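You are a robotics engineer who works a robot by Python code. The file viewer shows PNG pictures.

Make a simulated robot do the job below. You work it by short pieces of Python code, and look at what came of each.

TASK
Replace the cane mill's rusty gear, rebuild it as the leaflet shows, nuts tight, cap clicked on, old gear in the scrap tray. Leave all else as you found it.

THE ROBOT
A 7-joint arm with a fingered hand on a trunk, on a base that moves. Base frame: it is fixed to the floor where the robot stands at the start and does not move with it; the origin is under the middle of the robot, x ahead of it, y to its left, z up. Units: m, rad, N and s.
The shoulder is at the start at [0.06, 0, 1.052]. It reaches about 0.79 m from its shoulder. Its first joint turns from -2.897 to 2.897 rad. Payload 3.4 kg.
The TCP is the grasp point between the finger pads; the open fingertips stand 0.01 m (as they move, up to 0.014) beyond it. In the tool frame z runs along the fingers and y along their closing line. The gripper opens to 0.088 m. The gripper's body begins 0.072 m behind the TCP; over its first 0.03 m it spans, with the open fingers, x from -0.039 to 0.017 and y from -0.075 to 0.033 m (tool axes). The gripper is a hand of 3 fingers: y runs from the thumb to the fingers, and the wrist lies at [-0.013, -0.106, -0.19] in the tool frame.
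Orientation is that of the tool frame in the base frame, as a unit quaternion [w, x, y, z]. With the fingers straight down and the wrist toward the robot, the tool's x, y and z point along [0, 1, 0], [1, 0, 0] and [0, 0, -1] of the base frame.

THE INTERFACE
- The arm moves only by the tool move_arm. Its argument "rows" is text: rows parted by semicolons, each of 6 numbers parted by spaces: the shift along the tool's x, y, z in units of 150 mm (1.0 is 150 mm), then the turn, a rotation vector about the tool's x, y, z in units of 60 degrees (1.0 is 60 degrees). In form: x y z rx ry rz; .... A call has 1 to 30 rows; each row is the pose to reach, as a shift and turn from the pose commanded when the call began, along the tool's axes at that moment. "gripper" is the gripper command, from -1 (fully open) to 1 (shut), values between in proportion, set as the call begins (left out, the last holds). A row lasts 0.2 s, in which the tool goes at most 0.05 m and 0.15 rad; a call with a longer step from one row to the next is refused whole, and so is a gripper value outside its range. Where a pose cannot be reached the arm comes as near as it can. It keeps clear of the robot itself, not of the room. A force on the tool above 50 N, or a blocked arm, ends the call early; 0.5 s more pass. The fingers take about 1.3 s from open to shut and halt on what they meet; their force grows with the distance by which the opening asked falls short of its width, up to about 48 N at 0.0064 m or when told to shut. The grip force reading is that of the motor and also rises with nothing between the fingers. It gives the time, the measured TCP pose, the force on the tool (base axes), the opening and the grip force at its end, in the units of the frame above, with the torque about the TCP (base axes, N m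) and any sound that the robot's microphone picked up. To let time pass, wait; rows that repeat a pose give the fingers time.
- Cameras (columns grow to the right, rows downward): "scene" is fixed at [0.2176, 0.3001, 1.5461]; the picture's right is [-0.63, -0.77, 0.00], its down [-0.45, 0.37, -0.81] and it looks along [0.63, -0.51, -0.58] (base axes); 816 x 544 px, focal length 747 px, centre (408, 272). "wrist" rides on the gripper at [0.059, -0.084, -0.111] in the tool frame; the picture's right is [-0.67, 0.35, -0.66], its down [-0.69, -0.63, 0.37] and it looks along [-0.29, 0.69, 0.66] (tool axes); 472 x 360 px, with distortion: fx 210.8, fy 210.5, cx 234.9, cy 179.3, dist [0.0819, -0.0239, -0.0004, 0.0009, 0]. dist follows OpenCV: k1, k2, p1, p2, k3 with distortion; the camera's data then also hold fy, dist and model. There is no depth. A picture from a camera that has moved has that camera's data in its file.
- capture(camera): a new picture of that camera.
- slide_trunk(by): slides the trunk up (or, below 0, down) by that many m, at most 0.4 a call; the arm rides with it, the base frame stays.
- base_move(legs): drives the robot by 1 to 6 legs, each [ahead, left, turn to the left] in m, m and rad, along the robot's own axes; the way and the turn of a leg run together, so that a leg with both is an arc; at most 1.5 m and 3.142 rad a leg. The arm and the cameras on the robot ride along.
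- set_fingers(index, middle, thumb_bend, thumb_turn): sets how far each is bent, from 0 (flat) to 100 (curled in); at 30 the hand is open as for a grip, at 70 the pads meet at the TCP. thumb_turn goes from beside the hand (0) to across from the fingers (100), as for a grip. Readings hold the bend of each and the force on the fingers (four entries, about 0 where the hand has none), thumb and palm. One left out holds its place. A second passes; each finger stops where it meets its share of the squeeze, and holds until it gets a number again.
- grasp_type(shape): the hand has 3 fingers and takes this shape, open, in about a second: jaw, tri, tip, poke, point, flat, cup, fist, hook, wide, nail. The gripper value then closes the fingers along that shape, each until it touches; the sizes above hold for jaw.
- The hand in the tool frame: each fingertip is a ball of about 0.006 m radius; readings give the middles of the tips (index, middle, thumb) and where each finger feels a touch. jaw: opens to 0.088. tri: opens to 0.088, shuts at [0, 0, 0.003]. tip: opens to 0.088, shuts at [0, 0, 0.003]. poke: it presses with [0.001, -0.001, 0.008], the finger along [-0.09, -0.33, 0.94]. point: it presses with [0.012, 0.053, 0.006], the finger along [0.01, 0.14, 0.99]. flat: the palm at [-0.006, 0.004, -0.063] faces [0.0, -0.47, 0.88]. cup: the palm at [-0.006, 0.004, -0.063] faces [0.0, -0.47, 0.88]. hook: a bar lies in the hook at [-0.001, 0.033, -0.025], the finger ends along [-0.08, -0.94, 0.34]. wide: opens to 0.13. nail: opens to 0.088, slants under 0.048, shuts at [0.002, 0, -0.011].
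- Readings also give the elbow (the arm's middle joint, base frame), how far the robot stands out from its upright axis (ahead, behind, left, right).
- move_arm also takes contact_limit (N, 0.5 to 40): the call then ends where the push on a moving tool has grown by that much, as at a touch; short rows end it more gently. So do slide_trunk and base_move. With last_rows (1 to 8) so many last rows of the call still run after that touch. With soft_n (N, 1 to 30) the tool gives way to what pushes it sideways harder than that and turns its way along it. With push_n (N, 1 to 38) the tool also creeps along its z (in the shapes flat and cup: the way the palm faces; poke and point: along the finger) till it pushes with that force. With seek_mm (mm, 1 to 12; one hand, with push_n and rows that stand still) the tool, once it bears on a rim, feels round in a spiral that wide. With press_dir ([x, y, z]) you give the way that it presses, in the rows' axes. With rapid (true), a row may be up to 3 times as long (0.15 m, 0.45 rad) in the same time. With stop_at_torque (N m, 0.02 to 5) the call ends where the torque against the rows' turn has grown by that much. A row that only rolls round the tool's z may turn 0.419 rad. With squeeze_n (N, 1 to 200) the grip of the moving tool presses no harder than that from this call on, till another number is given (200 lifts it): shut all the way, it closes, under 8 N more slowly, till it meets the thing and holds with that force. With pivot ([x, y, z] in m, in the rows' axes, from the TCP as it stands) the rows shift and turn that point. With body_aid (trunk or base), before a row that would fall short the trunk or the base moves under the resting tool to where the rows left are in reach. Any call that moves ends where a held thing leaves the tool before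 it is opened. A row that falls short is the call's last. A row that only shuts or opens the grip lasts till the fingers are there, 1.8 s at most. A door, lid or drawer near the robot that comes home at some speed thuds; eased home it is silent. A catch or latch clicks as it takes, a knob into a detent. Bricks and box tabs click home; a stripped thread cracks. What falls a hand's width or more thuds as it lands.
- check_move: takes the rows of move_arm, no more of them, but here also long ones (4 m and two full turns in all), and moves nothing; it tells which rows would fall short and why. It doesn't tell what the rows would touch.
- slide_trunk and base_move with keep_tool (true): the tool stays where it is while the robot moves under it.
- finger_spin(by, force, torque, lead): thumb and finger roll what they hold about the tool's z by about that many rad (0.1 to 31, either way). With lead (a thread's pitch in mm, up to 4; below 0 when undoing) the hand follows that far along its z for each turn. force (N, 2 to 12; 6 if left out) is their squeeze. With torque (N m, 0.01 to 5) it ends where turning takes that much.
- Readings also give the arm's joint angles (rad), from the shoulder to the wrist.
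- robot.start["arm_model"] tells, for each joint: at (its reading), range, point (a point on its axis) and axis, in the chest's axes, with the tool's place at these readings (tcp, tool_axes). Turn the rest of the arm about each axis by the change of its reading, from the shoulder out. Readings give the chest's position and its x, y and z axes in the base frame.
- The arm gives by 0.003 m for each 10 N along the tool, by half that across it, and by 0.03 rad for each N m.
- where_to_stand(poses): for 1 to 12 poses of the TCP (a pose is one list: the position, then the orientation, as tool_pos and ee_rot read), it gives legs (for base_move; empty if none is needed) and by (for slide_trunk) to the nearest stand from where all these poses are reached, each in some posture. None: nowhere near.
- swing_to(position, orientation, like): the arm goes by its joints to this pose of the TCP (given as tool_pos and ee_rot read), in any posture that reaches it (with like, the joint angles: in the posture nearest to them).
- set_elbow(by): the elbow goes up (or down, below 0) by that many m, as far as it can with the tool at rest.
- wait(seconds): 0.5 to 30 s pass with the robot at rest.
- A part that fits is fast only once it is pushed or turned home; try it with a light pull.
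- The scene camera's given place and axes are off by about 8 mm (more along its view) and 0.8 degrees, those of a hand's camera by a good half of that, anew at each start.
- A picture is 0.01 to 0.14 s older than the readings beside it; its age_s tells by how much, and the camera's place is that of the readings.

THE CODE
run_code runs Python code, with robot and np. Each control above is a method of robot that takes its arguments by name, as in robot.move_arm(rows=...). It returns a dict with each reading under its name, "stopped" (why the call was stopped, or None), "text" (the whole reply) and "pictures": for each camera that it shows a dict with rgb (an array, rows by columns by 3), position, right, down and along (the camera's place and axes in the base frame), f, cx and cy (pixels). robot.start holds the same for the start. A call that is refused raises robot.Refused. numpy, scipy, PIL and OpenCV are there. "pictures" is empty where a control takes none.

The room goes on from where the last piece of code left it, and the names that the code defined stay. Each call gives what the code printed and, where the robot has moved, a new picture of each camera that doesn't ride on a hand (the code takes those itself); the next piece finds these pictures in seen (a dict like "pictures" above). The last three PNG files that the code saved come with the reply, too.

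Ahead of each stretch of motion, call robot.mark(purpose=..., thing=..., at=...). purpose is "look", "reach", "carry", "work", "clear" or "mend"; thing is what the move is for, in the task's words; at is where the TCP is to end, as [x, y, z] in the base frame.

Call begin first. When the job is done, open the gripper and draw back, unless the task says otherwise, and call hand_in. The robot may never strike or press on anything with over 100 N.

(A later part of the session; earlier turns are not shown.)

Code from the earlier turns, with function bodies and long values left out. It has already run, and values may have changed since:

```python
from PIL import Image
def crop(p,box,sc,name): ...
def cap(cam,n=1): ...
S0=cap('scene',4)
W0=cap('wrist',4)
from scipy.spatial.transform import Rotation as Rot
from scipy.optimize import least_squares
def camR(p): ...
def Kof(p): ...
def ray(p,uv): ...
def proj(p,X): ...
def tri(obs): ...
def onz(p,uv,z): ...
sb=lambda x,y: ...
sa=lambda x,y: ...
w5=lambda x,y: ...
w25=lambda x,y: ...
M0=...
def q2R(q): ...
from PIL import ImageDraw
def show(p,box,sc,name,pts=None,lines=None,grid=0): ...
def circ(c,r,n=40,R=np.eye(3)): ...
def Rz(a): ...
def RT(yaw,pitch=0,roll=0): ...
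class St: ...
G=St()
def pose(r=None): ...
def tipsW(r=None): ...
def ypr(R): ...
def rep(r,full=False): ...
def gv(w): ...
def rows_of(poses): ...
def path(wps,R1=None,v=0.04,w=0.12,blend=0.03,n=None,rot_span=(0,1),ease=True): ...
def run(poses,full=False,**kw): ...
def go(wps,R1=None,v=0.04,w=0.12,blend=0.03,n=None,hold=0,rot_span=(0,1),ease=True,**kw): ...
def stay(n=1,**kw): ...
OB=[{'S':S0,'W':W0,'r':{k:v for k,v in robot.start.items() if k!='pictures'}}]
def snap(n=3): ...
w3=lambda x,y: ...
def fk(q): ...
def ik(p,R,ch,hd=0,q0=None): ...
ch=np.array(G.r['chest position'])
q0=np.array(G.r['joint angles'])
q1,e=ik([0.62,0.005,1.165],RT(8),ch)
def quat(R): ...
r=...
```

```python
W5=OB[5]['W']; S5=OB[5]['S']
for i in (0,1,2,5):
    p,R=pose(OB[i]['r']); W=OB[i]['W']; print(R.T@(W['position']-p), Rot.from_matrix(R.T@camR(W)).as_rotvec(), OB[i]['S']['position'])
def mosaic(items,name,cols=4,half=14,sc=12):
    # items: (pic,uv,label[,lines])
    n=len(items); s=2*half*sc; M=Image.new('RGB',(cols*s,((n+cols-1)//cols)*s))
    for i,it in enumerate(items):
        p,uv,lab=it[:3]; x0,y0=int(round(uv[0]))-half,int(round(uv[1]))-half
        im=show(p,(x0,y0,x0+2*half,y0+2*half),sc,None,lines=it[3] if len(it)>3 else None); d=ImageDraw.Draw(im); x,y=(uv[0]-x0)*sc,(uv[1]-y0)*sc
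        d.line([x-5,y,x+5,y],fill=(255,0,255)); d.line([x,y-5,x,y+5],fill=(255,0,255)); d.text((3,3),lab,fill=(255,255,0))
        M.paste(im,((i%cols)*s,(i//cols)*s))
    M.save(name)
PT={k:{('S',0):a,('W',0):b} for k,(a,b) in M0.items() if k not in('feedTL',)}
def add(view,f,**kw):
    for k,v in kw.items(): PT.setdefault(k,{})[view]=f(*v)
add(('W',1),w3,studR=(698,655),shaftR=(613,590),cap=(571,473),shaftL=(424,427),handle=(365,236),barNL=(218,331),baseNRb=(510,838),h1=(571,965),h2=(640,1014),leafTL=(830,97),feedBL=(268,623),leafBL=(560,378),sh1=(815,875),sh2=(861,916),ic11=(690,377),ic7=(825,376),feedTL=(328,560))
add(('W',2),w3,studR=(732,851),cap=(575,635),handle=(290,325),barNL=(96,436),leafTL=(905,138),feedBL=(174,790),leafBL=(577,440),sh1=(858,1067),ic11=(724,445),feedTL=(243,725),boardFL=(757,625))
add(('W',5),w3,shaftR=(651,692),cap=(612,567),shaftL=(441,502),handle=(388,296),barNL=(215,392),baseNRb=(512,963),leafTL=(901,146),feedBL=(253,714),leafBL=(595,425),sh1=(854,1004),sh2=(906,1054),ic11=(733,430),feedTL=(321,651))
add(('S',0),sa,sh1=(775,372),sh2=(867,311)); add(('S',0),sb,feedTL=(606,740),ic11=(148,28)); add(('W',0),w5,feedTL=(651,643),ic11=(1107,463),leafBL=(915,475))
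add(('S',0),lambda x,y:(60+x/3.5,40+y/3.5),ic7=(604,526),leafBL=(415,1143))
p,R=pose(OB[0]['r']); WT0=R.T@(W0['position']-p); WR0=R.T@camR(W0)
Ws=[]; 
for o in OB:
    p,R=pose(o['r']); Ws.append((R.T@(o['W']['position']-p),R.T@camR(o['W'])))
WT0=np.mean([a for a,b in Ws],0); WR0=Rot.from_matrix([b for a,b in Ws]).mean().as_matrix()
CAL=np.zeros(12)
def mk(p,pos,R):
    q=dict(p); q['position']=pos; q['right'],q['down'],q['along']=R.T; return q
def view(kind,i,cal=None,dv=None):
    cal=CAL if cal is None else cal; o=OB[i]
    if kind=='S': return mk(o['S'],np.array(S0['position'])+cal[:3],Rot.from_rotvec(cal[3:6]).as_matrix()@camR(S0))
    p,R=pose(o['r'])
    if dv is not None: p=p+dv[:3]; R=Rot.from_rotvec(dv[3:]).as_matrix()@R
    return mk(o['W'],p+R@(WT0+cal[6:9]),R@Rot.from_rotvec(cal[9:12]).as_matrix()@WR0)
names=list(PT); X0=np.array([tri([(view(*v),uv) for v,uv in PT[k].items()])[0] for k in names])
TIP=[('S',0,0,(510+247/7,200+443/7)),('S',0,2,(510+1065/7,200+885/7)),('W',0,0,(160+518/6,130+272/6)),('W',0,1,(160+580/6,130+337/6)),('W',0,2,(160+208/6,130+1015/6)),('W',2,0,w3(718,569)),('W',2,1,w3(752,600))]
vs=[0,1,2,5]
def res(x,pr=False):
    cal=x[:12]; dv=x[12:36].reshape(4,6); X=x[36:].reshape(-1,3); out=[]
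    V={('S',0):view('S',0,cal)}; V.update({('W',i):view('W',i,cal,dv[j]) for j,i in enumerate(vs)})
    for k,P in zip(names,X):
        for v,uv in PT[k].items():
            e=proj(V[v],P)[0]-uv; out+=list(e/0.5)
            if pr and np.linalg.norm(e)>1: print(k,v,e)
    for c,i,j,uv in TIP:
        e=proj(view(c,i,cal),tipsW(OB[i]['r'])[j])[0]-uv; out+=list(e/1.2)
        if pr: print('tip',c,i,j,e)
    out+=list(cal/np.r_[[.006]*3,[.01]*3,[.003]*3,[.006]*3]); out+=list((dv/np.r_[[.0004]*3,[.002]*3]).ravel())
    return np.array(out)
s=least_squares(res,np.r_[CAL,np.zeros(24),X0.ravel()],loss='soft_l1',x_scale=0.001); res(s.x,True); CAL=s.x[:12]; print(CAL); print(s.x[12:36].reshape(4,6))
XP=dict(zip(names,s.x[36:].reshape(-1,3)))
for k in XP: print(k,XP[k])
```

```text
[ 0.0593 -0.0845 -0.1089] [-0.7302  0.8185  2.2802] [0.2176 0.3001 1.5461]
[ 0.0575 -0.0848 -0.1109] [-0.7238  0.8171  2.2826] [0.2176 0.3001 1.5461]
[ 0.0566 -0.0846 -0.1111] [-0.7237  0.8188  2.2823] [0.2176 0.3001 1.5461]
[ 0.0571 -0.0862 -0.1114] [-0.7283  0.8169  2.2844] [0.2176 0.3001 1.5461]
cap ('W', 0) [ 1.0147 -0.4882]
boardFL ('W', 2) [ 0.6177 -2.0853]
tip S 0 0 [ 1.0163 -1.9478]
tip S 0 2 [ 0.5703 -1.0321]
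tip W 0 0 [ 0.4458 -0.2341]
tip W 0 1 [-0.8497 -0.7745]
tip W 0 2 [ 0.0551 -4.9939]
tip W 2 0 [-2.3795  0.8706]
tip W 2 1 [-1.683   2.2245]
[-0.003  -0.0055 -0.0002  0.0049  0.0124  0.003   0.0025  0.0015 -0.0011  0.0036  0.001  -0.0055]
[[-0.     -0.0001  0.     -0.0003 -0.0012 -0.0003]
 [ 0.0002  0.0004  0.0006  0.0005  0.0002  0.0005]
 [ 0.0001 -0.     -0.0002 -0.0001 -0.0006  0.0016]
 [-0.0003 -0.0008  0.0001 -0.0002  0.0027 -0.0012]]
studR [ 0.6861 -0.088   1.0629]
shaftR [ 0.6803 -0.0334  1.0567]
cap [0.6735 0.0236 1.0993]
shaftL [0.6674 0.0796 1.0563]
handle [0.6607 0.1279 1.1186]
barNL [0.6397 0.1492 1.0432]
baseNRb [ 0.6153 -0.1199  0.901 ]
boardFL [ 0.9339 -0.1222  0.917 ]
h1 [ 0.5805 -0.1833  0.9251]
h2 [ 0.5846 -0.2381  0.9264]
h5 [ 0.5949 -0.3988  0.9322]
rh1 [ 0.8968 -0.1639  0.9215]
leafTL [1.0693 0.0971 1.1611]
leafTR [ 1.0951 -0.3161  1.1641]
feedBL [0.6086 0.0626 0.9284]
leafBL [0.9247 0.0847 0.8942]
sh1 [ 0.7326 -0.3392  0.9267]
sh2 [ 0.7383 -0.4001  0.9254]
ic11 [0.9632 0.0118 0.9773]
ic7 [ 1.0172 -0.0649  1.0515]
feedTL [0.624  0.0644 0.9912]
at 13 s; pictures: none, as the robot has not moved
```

```python
from scipy.ndimage import map_coordinates, gaussian_filter
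P=dict(mx=.6735,my=.0235,myaw=np.radians(6.5),z0=.901,pr=.0569,ps=.1122,bL=.1287,bW=.019,bz1=1.043,bz0=1.033,
 baF=-.0741,baB=.0741,baL=.136,baz=.926,fx0=-.0605,fx1=-.0455,fL=.046,fz=.991,postr=.0095,bur=.0135,buz=1.051,nr=.0145,nz=1.056,cr=.0105,cz1=1.0993,cz0=1.083,hubr=.0108,
 bx=.5805,by=-.1833,byaw=np.radians(3.8),hp=.0545,hr=.0085,bz=.925,boF=-.028,boB=.352,boL=.036,boR=-.33,s1u=.142,s1v=-.165,s2v=-.226,sr=.004,r1u=.317,r1v=0.,rp=.066,rr=.0055)
def MF(P,u,v,z): 
    c,s=np.cos(P['myaw']),np.sin(P['myaw']); u,v,z=np.broadcast_arrays(u,v,z); return np.stack([P['mx']+c*u-s*v,P['my']+s*u+c*v,z],-1).astype(float)
def BF(P,u,v,z): 
    c,s=np.cos(P['byaw']),np.sin(P['byaw']); u,v,z=np.broadcast_arrays(u,v,z); return np.stack([P['bx']+c*u-s*v,P['by']+s*u+c*v,z],-1).astype(float)
def seg(a,b,n): t=np.linspace(.04,.96,n)[:,None]; return a*(1-t)+b*t
def sil(c,r,z0,z1,o,n=5):
    d=o[:2]-c[:2]; L=np.linalg.norm(d); a=np.arctan2(d[1],d[0]); b=np.arccos(min(r/L,1)); out=[]
    for s in (1,-1):
        x,y=c[0]+r*np.cos(a+s*b),c[1]+r*np.sin(a+s*b); out.append(seg(np.array([x,y,z0]),np.array([x,y,z1]),n))
    return out
def curves(P,o):
    C={}; m=lambda *a:MF(P,*a); b=lambda *a:BF(P,*a)
    W,L=P['bW'],P['bL']
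    C['barN1']=seg(m(-W,L,P['bz1']),m(-W,-L,P['bz1']),40); C['barN0']=seg(m(-W,L,P['bz0']),m(-W,-L,P['bz0']),40); C['barF1']=seg(m(W,L,P['bz1']),m(W,-L,P['bz1']),40)
    for s in(1,-1):
        C['barE%d'%s]=seg(m(-W,s*L,P['bz1']),m(W,s*L,P['bz1']),8)
        C['barV%d'%s]=seg(m(-W,s*L,P['bz1']),m(-W,s*L,P['bz0']),3)
        for j,l in enumerate(sil(m(0,s*P['ps'],0),P['postr'],.935,1.025,o,12)): C['post%d%d'%(s,j)]=l
        C['baE%d'%s]=seg(m(P['baF'],s*P['baL'],P['baz']),m(P['baB'],s*P['baL'],P['baz']),20)
        C['baV%d'%s]=seg(m(P['baF'],s*P['baL'],P['baz']),m(P['baF'],s*P['baL'],P['z0']),5)
        C['fE%d'%s]=seg(m(P['fx0'],s*P['fL'],P['fz']),m(P['fx1'],s*P['fL'],P['fz']),4)
        C['fV%d'%s]=seg(m(P['fx0'],s*P['fL'],P['fz']),m(P['fx0'],s*P['fL'],.93),10)
    C['barE0']=seg(m(-W,L,P['bz0']),m(W,L,P['bz0']),8)
    C['baF0']=seg(m(P['baF'],P['baL'],P['z0']),m(P['baF'],-P['baL'],P['z0']),40)
    C['baB']=seg(m(P['baB'],P['baL'],P['baz']),m(P['baB'],-P['baL'],P['baz']),30)
    C['fB']=seg(m(P['fx1'],P['fL'],P['fz']),m(P['fx1'],-P['fL'],P['fz']),20)
    for s in(1,0,-1): C['bu%d'%s]=circ(m(0,s*P['pr'],P['buz']),P['bur'],24)
    for s in(1,-1): C['nut%d'%s]=circ(m(0,s*P['ps'],P['nz']),P['nr'],24)
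    C['cap']=circ(m(0,0,P['cz1']),P['cr'],24)
    for j,l in enumerate(sil(m(0,0,0),P['cr'],P['cz0'],P['cz1'],o)): C['caps%d'%j]=l
    for i in range(6): C['h%d'%i]=circ(b(0,-i*P['hp'],P['bz']),P['hr'],14)
    for i in range(3): C['rh%d'%i]=circ(b(P['r1u'],P['r1v']-i*P['rp'],P['bz']),P['rr'],8)
    C['s1']=circ(b(P['s1u'],P['s1v'],P['bz']),P['sr'],8); C['s2']=circ(b(P['s1u'],P['s2v'],P['bz']),P['sr'],8)
    C['boL']=seg(b(P['boF'],P['boL'],P['bz']),b(P['boB'],P['boL'],P['bz']),50); C['boL0']=seg(b(P['boF'],P['boL'],P['z0']),b(P['boB'],P['boL'],P['z0']),40)
    C['boF']=seg(b(P['boF'],P['boL'],P['bz']),b(P['boF'],P['boR'],P['bz']),40); C['boB']=seg(b(P['boB'],P['boL'],P['bz']),b(P['boB'],P['boR'],P['bz']),30)
    C['boR']=seg(b(P['boF'],P['boR'],P['bz']),b(P['boB'],P['boR'],P['bz']),30)
    return C
def ov(kind,i,box,sc,name,C=None,V=None):
    V=V or view(kind,i); C=C or curves(P,V['position']); return show(V,box,sc,name,lines=list(C.values()))
# first a structured point fit
def spts(P):
    m=lambda *a:MF(P,*a); b=lambda *a:BF(P,*a)
    return dict(studR=m(0,-P['ps'],P['stz']),shaftR=m(0,-P['pr'],P['shz']),shaftL=m(0,P['pr'],P['shz']),cap=m(0,0,P['cz1']),barNL=m(-P['bW'],P['bL'],P['bz1']),baseNRb=m(P['baF'],-P['baL'],P['z0']),
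      h1=b(0,0,P['bz']),h2=b(0,-P['hp'],P['bz']),h5=b(0,-4*P['hp'],P['bz']),h3=b(0,-2*P['hp'],P['bz']),h4=b(0,-3*P['hp'],P['bz']),h6=b(0,-5*P['hp'],P['bz']),rh1=b(P['r1u'],P['r1v'],P['bz']),rh2=b(P['r1u'],P['r1v']-P['rp'],P['bz']),rh3=b(P['r1u'],P['r1v']-2*P['rp'],P['bz']),sh1=b(P['s1u'],P['s1v'],P['bz']),sh2=b(P['s1u'],P['s2v'],P['bz']),
      boardFL=b(P['boB'],P['boL'],P['bz']),boardNL=b(P['boF'],P['boL'],P['bz']),boardNL0=b(P['boF'],P['boL'],P['z0']),boardNR=b(P['boF'],P['boR'],P['bz']),boardFR=b(P['boB'],P['boR'],P['bz']),
      feedBL=m(P['fx0'],P['fL'],P['fzb']),feedTL=m(P['fx1'],P['fL'],P['fz']),feedTR=m(P['fx1'],-P['fL'],P['fz']),feedBR=m(P['fx0'],-P['fL'],P['fzb']),barNR=m(-P['bW'],-P['bL'],P['bz1']),barNR0=m(-P['bW'],-P['bL'],P['bz0']),barFL=m(P['bW'],P['bL'],P['bz1']),baseNRt=m(P['baF'],-P['baL'],P['baz']),baseFLt=m(P['baB'],P['baL'],P['baz']))
P.update(stz=1.0629,shz=1.0565,fzb=.928)
add(('S',0),sa,h3=(981,613),h4=(1071,541),rh2=(327,272),rh3=(464,196),boardNL=(800,893),boardNL0=(793,940),boardNR=(1360,412),boardFR=(614,49)); add(('W',0),w25,h6=(698,745),boardNL0=(433,616))
add(('S',0),sb,feedTR=(895,527),feedBR=(935,722),barNR=(1040,178),barNR0=(1039,212),barFL=(114,640),baseNRt=(1194,575),baseFLt=(49,836)); add(('W',1),w3,h3=(706,1059),boardNL0=(468,1003))
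free=[k for k in PT if k not in spts(P)]
pk=[k for k in P if k not in('postr','bur','buz','nr','nz','cr','cz0','hubr','hr','sr','rr')]
def res(x,pr=False):
    cal=x[:12]; dv=x[12:36].reshape(4,6); Q=dict(P); Q.update(zip(pk,x[36:36+len(pk)])); X=spts(Q); X.update(zip(free,x[36+len(pk):].reshape(-1,3))); out=[]
    V={('S',0):view('S',0,cal)}; V.update({('W',i):view('W',i,cal,dv[j]) for j,i in enumerate(vs)})
    for k in PT:
        for v,uv in PT[k].items():
            e=proj(V[v],X[k])[0]-uv; out+=list(e/0.5)
            if pr and np.linalg.norm(e)>1: print(k,v,e)
    for c,i,j,uv in TIP:
        e=proj(view(c,i,cal),tipsW(OB[i]['r'])[j])[0]-uv; out+=list(e/1.5)
        if pr: print('tip',c,i,j,e)
    out+=list(cal/np.r_[[.006]*3,[.01]*3,[.003]*3,[.006]*3]); out+=list((dv/np.r_[[.0007]*3,[.002]*3]).ravel())
    return np.array(out)
s=least_squares(res,np.r_[CAL,np.zeros(24),[P[k] for k in pk],np.ravel([XP[k] for k in free])],loss='soft_l1',x_scale=0.001); res(s.x,True); CAL=s.x[:12]; print(CAL); DV=dict(zip(vs,s.x[12:36].reshape(4,6))); print(s.x[12:36].reshape(4,6))
P.update(zip(pk,s.x[36:])); XP.update(zip(free,s.x[36+len(pk):].reshape(-1,3))); print({k:round(float(v),4) for k,v in P.items()})
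P['buz']=P['bz1']+.008;P['nz']=P['bz1']+.013;P['cz0']=P['cz1']-.016
ov('S',0,(170,170,720,544),2.8,'a.png'); ov('W',5,(0,80,340,360),4,'b.png',V=view('W',5,dv=DV[5]))
```

```text
cap ('W', 0) [ 1.0518 -0.2131]
barNL ('S', 0) [-1.3801  0.4759]
boardFL ('W', 2) [ 0.8916 -2.1889]
feedTR ('S', 0) [-1.1658 -0.0791]
tip S 0 0 [ 1.109  -2.7504]
tip S 0 2 [ 1.1333 -2.4035]
tip W 0 0 [ 0.0663 -0.2269]
tip W 0 1 [-1.1762 -0.8196]
tip W 0 2 [ 0.0383 -5.441 ]
tip W 2 0 [-2.6999  0.8406]
tip W 2 1 [-1.9567  2.1248]
[-0.0031 -0.0064 -0.0004  0.0093  0.0091  0.0007  0.0019  0.001  -0.0015  0.0008  0.0066 -0.0048]
[[-0.0002 -0.0004 -0.0003 -0.0002 -0.0009  0.    ]
 [ 0.0002  0.0003  0.0009  0.0002  0.0004  0.0002]
 [ 0.0004 -0.     -0.      0.0001 -0.001   0.0015]
 [-0.0004 -0.001   0.0006  0.0003  0.0018 -0.0012]]
{'mx': 0.6738, 'my': 0.0236, 'myaw': 0.1136, 'z0': 0.9018, 'pr': 0.0568, 'ps': 0.112, 'bL': 0.1294, 'bW': 0.0188, 'bz1': 1.0439, 'bz0': 1.0314, 'baF': -0.0743, 'baB': 0.075, 'baL': 0.1342, 'baz': 0.9305, 'fx0': -0.06, 'fx1': -0.0447, 'fL': 0.0473, 'fz': 0.9929, 'postr': 0.0095, 'bur': 0.0135, 'buz': 1.051, 'nr': 0.0145, 'nz': 1.056, 'cr': 0.0105, 'cz1': 1.0999, 'cz0': 1.083, 'hubr': 0.0108, 'bx': 0.5813, 'by': -0.1825, 'byaw': 0.0813, 'hp': 0.0559, 'hr': 0.0085, 'bz': 0.9238, 'boF': -0.035, 'boB': 0.3514, 'boL': 0.0357, 'boR': -0.3132, 's1u': 0.1393, 's1v': -0.1695, 's2v': -0.2291, 'sr': 0.004, 'r1u': 0.3143, 'r1v': -0.005, 'rp': 0.0827, 'rr': 0.0055, 'stz': 1.0628, 'shz': 1.0576, 'fzb': 0.9307}
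at 13 s; pictures: a.png, b.png
```

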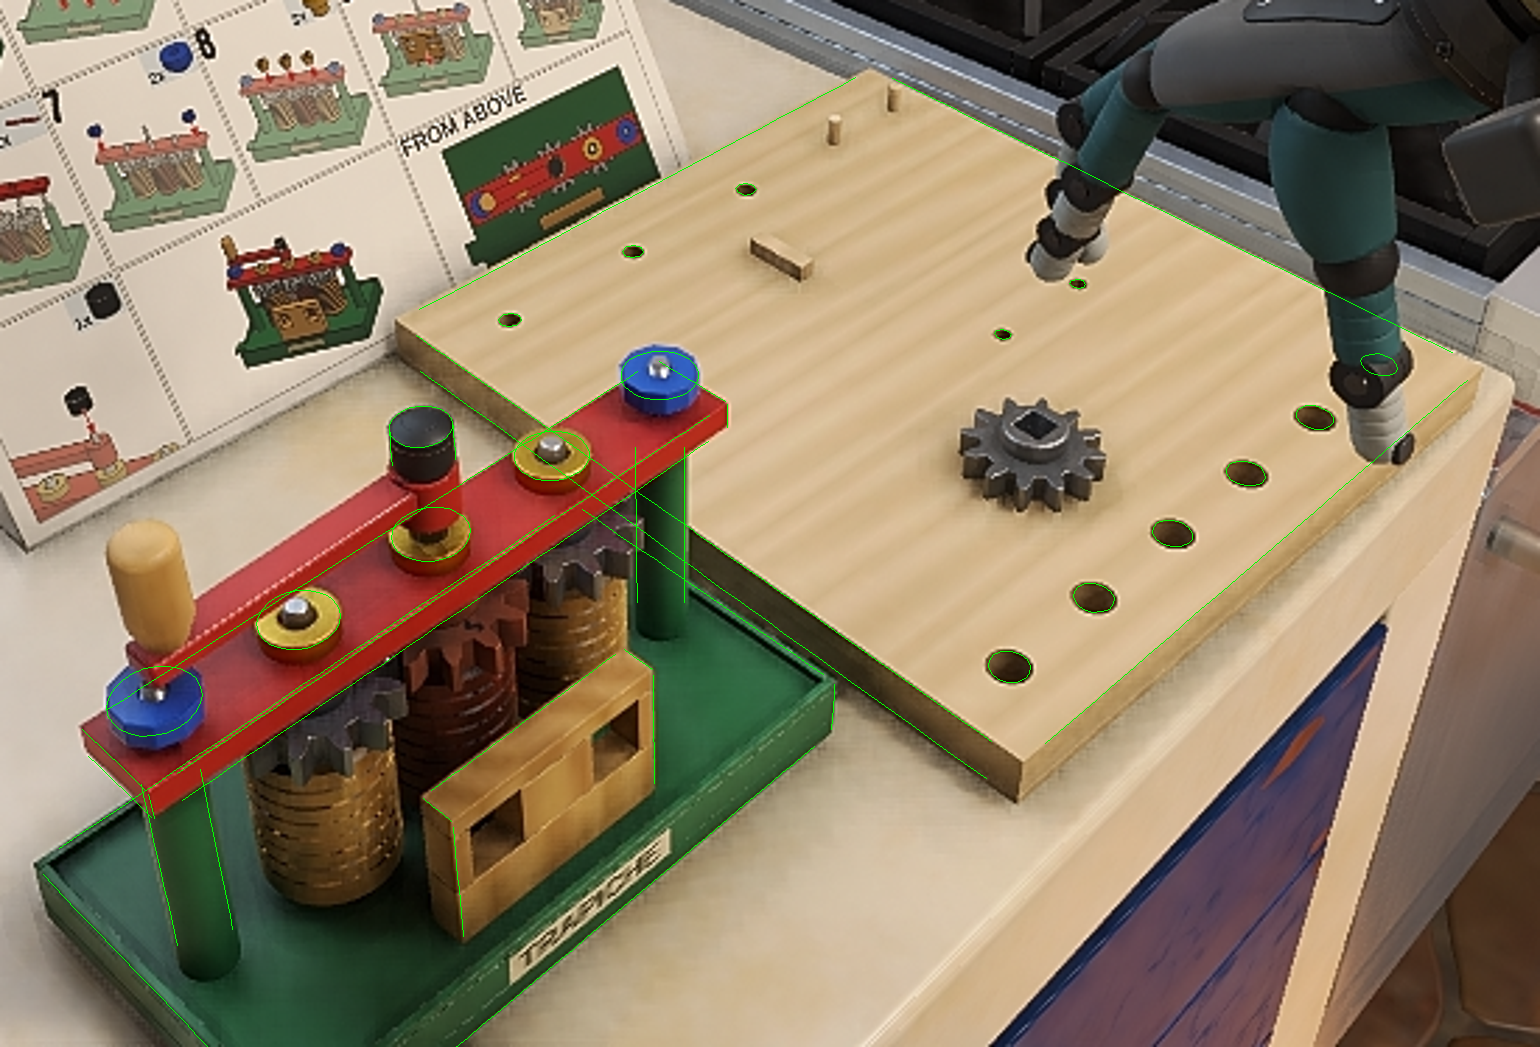

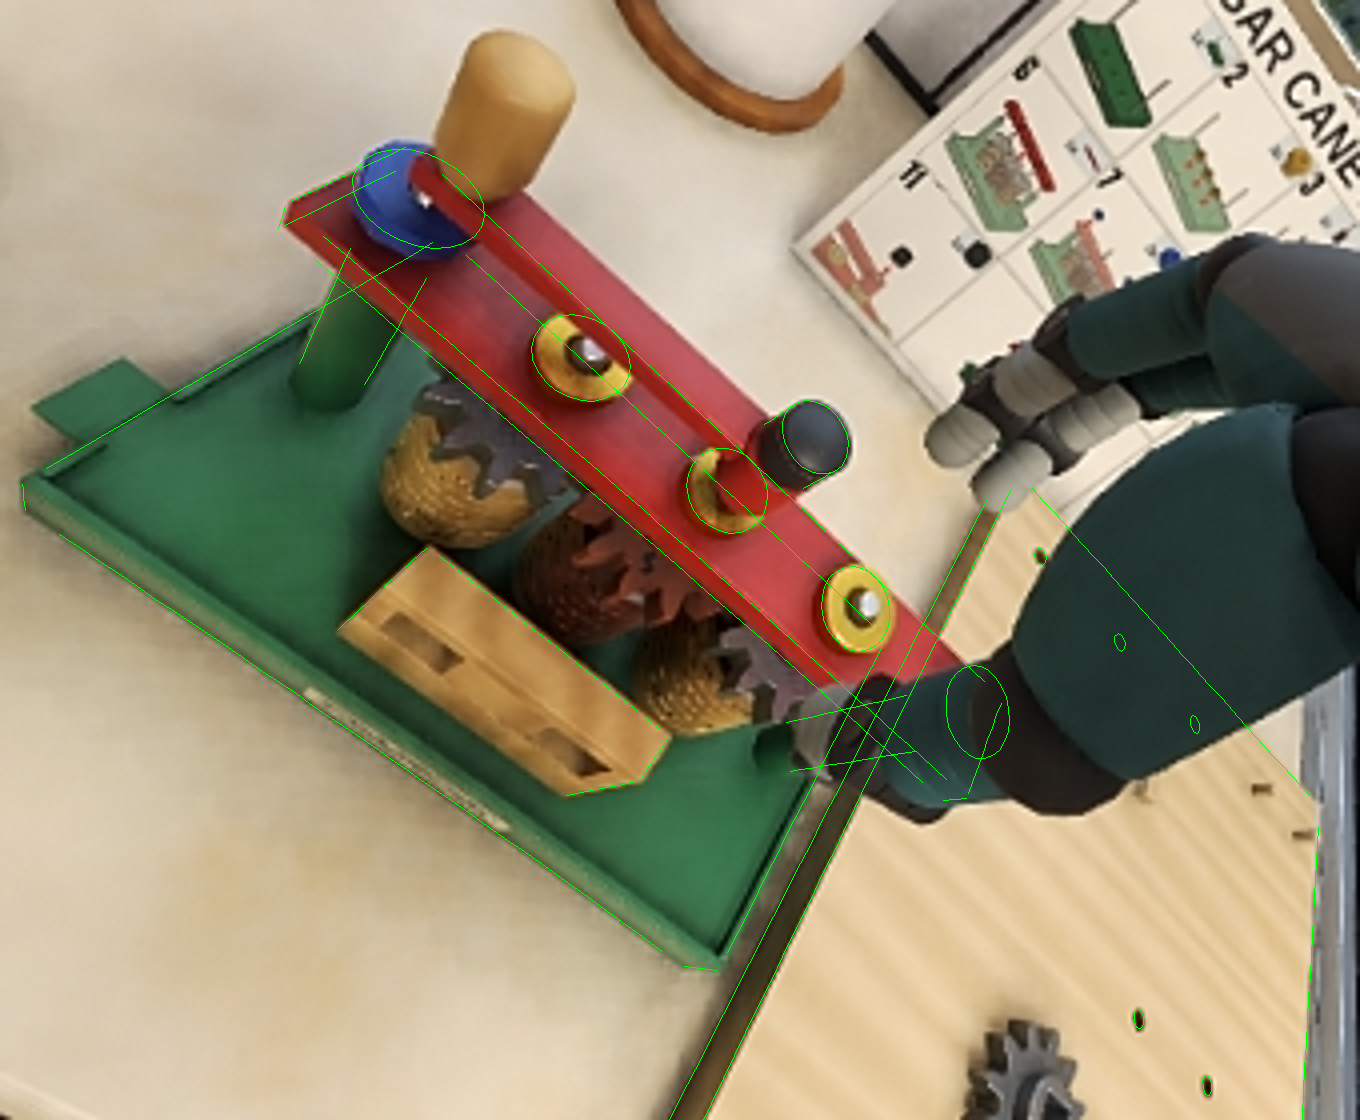

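```python
YM=np.degrees(P['myaw']); RM=RT(YM)
def tcp_for(c,R,off): return np.array(c,float)-R@np.array(off,float)
tg=tcp_for(MF(P,0,0,1.0915),RM,[-0.0015,0,0.003]); print(tg)
robot.mark(purpose='reach',thing='cap',at=list(tg))
go([tg+[0,0,0.045],tg],RM,v=0.03,blend=0.03,rot_span=(0,.6)); o=snap()
i=len(OB)-1; T=tipsW(); print(T, G.r['fingertips'])
V=view('W',i); C=curves(P,V['position']); C.update({'t%d'%j:circ(t,.006,R=camR(V)) for j,t in enumerate(T)}); ov('W',i,(100,120,340,340),5,'a.png',C)
V=view('S',i); C=curves(P,V['position']); C.update({'t%d'%j:circ(t,.006,R=camR(V)) for j,t in enumerate(T)}); ov('S',i,(250,260,410,400),8,'b.png',C)
```

```text
[0.6736 0.0251 1.0945]
t 14.1 p [0.6739 0.0239 1.093 ] rpy [-0.31  0.18  6.24] cmd-p(mm) [-0.3  1.2  1.5] F [0.2, 0.2, -0.4] T [0.01, -0.02, 0.04] gap 0.0473 gf 0.0 ff [0.0, 0.0, 0.0, 0.1, 0.0, 0.0]   {"joints allow a turn about the tool's z of": [1.92, -1.92]}
snap 6
[[0.703  0.0321 1.0891]
 [0.706  0.0173 1.0902]
 [0.6418 0.0204 1.0913]] [[0.005, 0.0298, 0.0038], [-0.01, 0.0312, 0.0028], [0.0, -0.0323, 0.0018]]
at 14 s; pictures: scene, a.png, b.png
```

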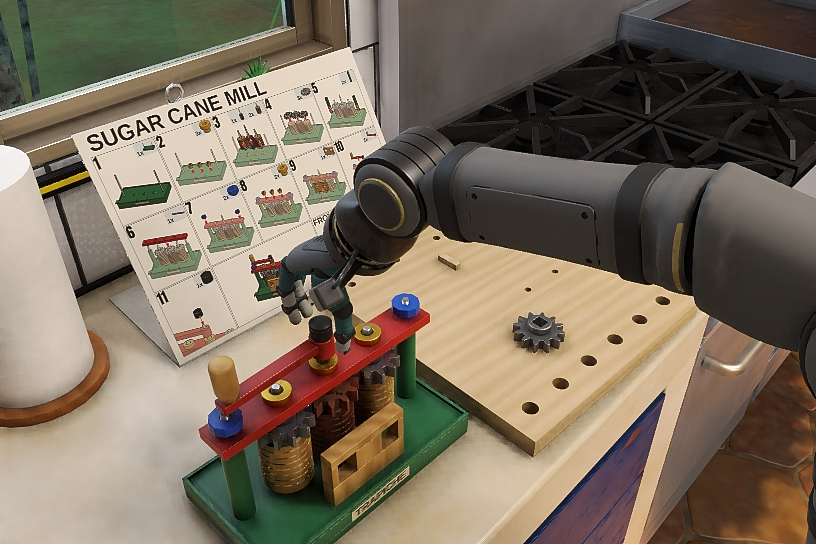

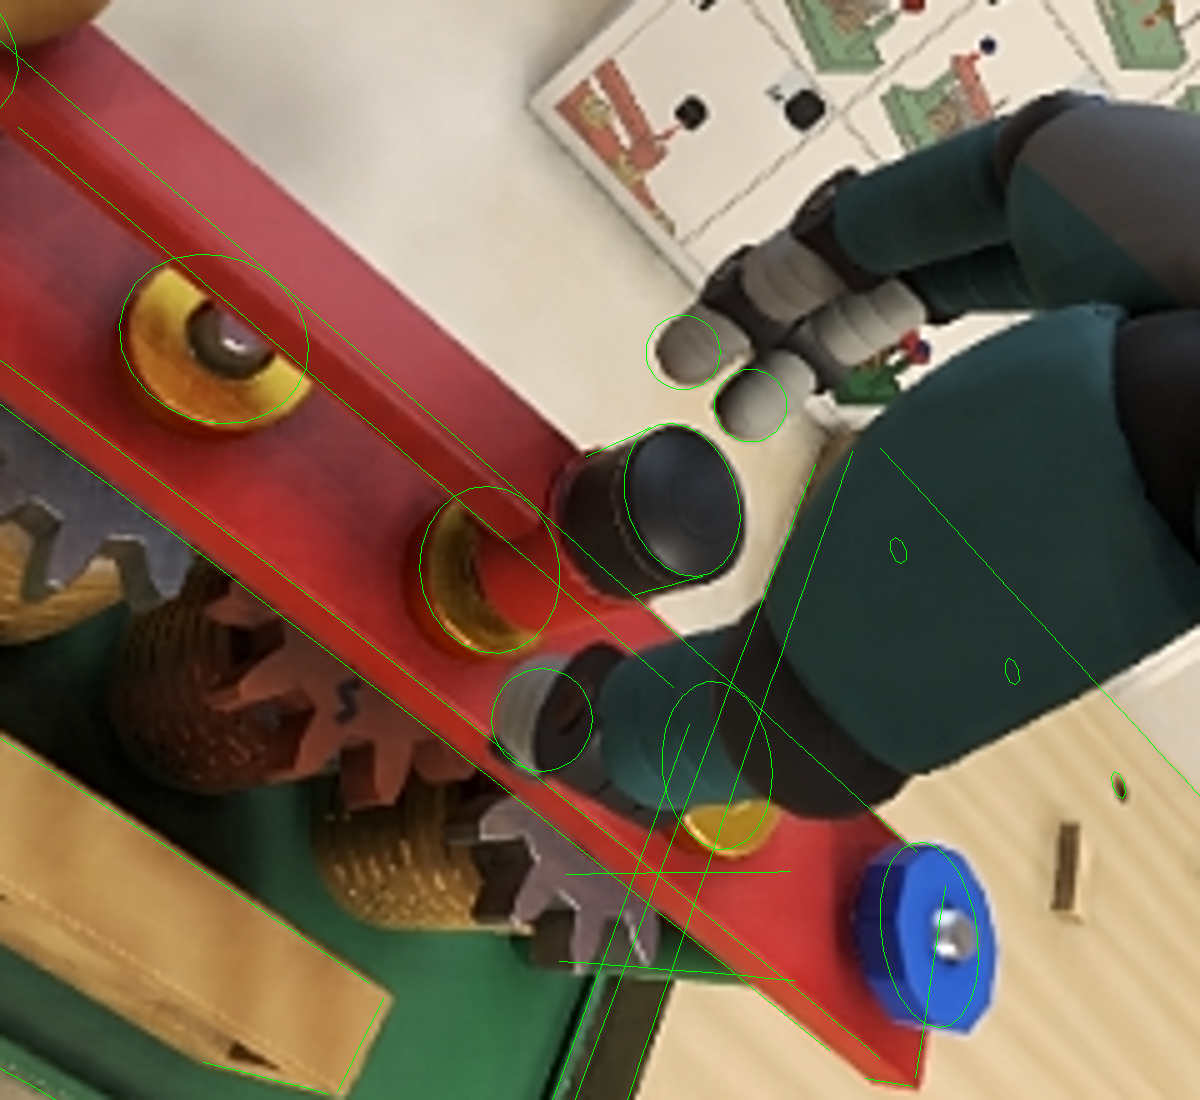

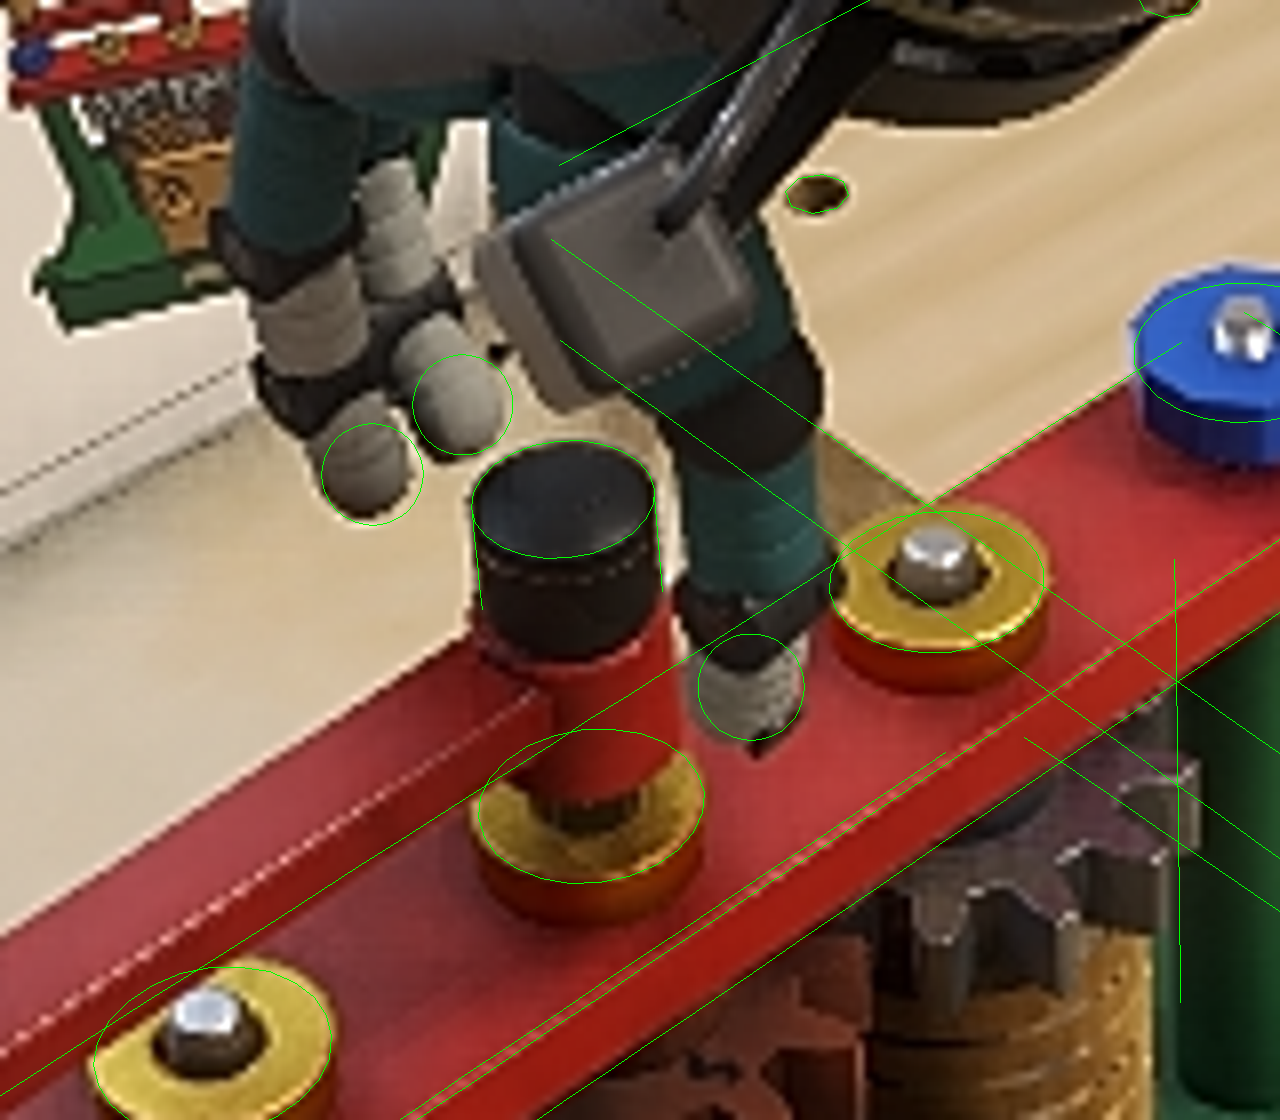

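```python
stay(1,gripper=1,squeeze_n=25,full=True); o=snap()
def both(i=-1,c=None,wb=(100,120,340,340),ws=5,hs=60,ss=9,C0=None,model=False):
    i=i%len(OB); T=tipsW(OB[i]['r']); c=pose(OB[i]['r'])[0] if c is None else c
    for kind,name in(('W','a.png'),('S','b.png')):
        V=view(kind,i); C=curves(P,V['position']) if model else {}; C.update({'t%d'%j:circ(t,.006,R=camR(V)) for j,t in enumerate(T)}); C.update(C0 or {})
        if kind=='W': ov('W',i,wb,ws,name,C)
        else:
            u,v=proj(V,c)[0].astype(int); ov('S',i,(u-hs,v-hs,u+hs,v+hs),ss,name,C)
both()
print(tipsW())
```

```text
time_s: 16.1
tool_pos: [0.6741, 0.0241, 1.0929]
ee_rot: [0.001, 0.668, 0.745, -0.002]
force: [0.0, 0.7, -0.2]
mean force: [0.25, 0.03, 0.38]
ft_torque: [0.01, -0.04, 0.04]
finger_gap: 0.0138
gripper_force: 18.9
shape: jaw
bend: [65.0, 66.0, 61.0, 100.0]
finger forces: [11.9, 5.5, 0.0, 0.0, 16.1, 0.0]
fingertips: [[0.0053, 0.0111, 0.004], [-0.0096, 0.0104, 0.0027], [0.0, -0.015, 0.0021]]
touch: [[0.0026, 0.0081, 0.0039], [-0.0075, 0.008, 0.0043], [0.0005, -0.0111, 0.001]]
joint angles: [-0.079, 0.045, 0.12, 1.724, -0.089, 0.733, 0.133]
elbow: [0.2673, -0.0596, 1.3155]
joints allow a turn about the tool's z of: [1.92, -1.92]
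trunk travel left (down, up): [-0.527, 0.063]
robot x, y, heading: [0.162, -0.0678, -0.002]
stands out: [0.559, 0.274, 0.268, 0.268]
chest position: [0.1602, -0.0681, 1.0551]
chest axes: [[1.0, -0.0014, 0.0003], [0.0014, 1.0, -0.0007], [-0.0003, 0.0007, 1.0]]
snap 7
[[0.6846 0.0306 1.0889]
 [0.6855 0.0157 1.0902]
 [0.6592 0.0225 1.0908]]
at 16 s; pictures: scene, a.png, b.png
```

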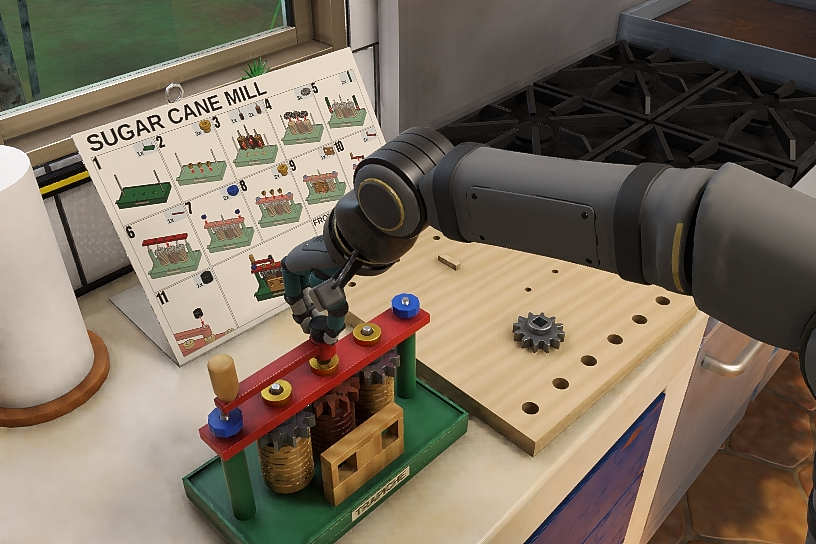

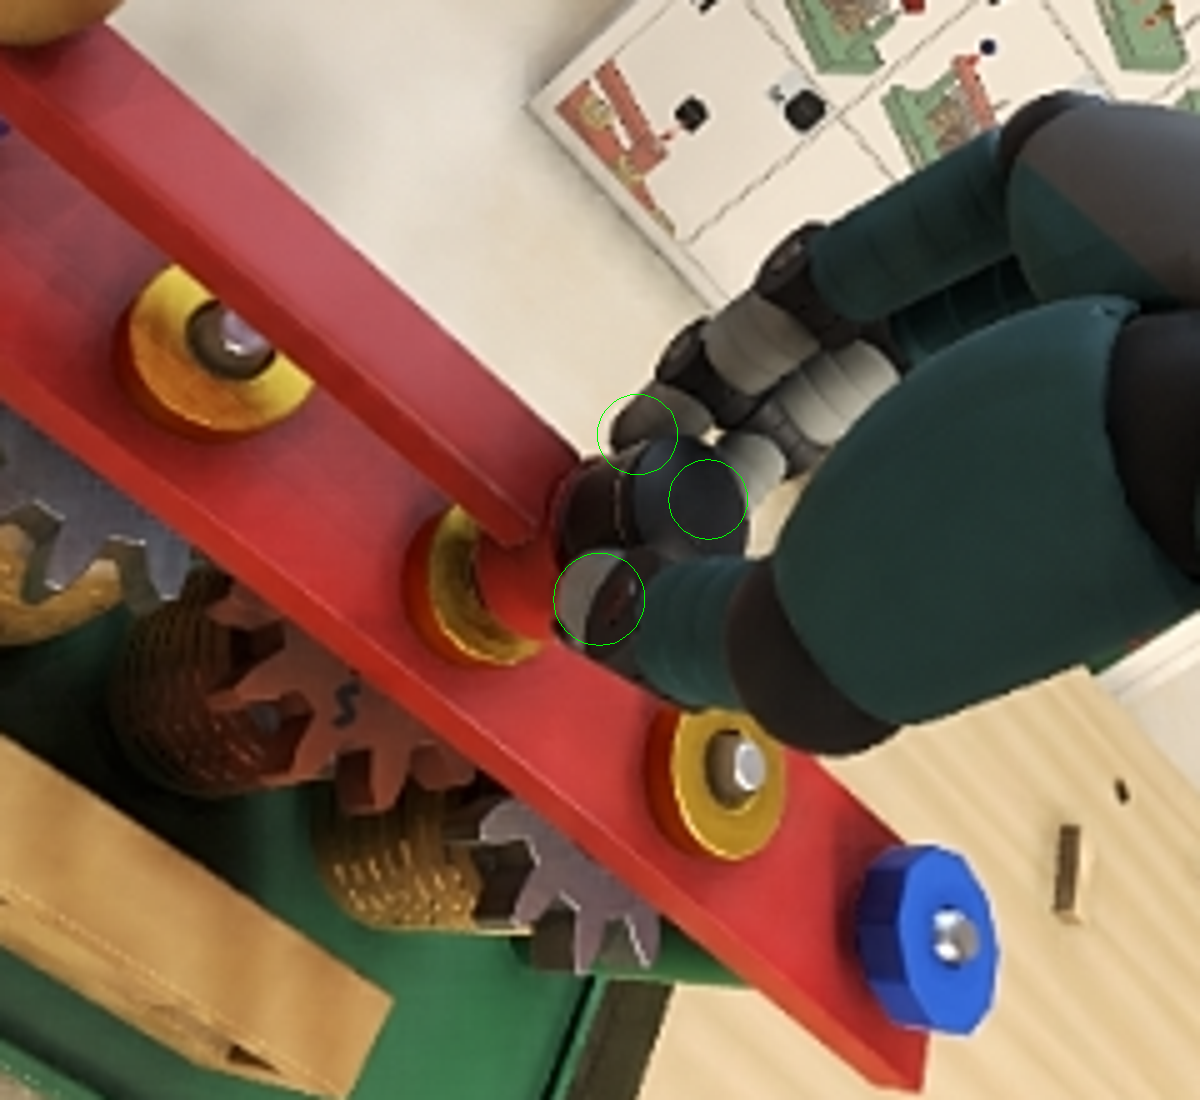

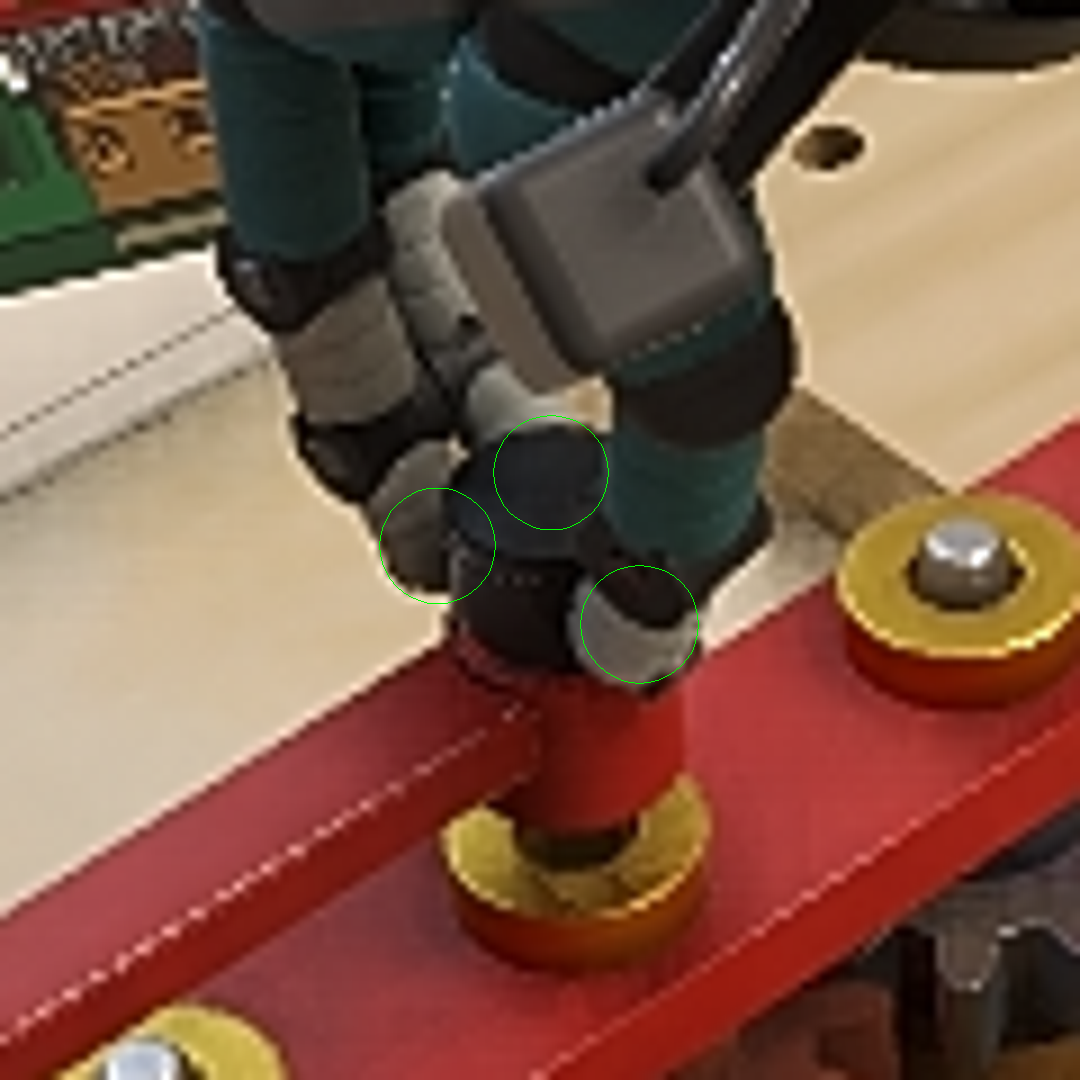

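```python
GR={}
GR['cap']=dict(cp=G.cp.copy(),cR=G.cR.copy(),r=G.log[-1])
robot.mark(purpose='work',thing='cap',at=list(G.cp+[0,0,.03]))
go(G.cp+[0,0,0.03],v=0.005,contact_limit=25,full=True); snap(); both(hs=70,ss=8)
```

```text
time_s: 18.1
tool_pos: [0.6746, 0.0254, 1.124]
ee_rot: [0.001, 0.668, 0.745, -0.003]
force: [0.1, -0.1, 0.6]
ft_torque: [0.01, 0.0, -0.02]
finger_gap: 0.0104
gripper_force: 17.3
shape: jaw
bend: [68.0, 64.0, 62.0, 100.0]
finger forces: [10.2, 8.6, 0.1, 0.0, 15.6, 0.0]
fingertips: [[0.0072, 0.0082, 0.0033], [-0.0092, 0.0117, 0.0025], [0.0003, -0.0132, 0.0017]]
touch: [[0.0054, 0.0081, 0.0036], [-0.0072, 0.0114, 0.0037], [0.0004, -0.0102, 0.0016]]
joint angles: [-0.08, 0.038, 0.122, 1.635, -0.08, 0.827, 0.122]
elbow: [0.2649, -0.0631, 1.3113]
joints allow a turn about the tool's z of: [1.745, -1.745]
trunk travel left (down, up): [-0.527, 0.063]
robot x, y, heading: [0.162, -0.0678, -0.002]
stands out: [0.559, 0.274, 0.268, 0.268]
chest position: [0.1601, -0.0682, 1.0551]
chest axes: [[1.0, -0.0015, 0.0003], [0.0015, 1.0, -0.0006], [-0.0003, 0.0006, 1.0]]
heard: pop
snap 8
at 18 s; pictures: scene, a.png, b.png
```

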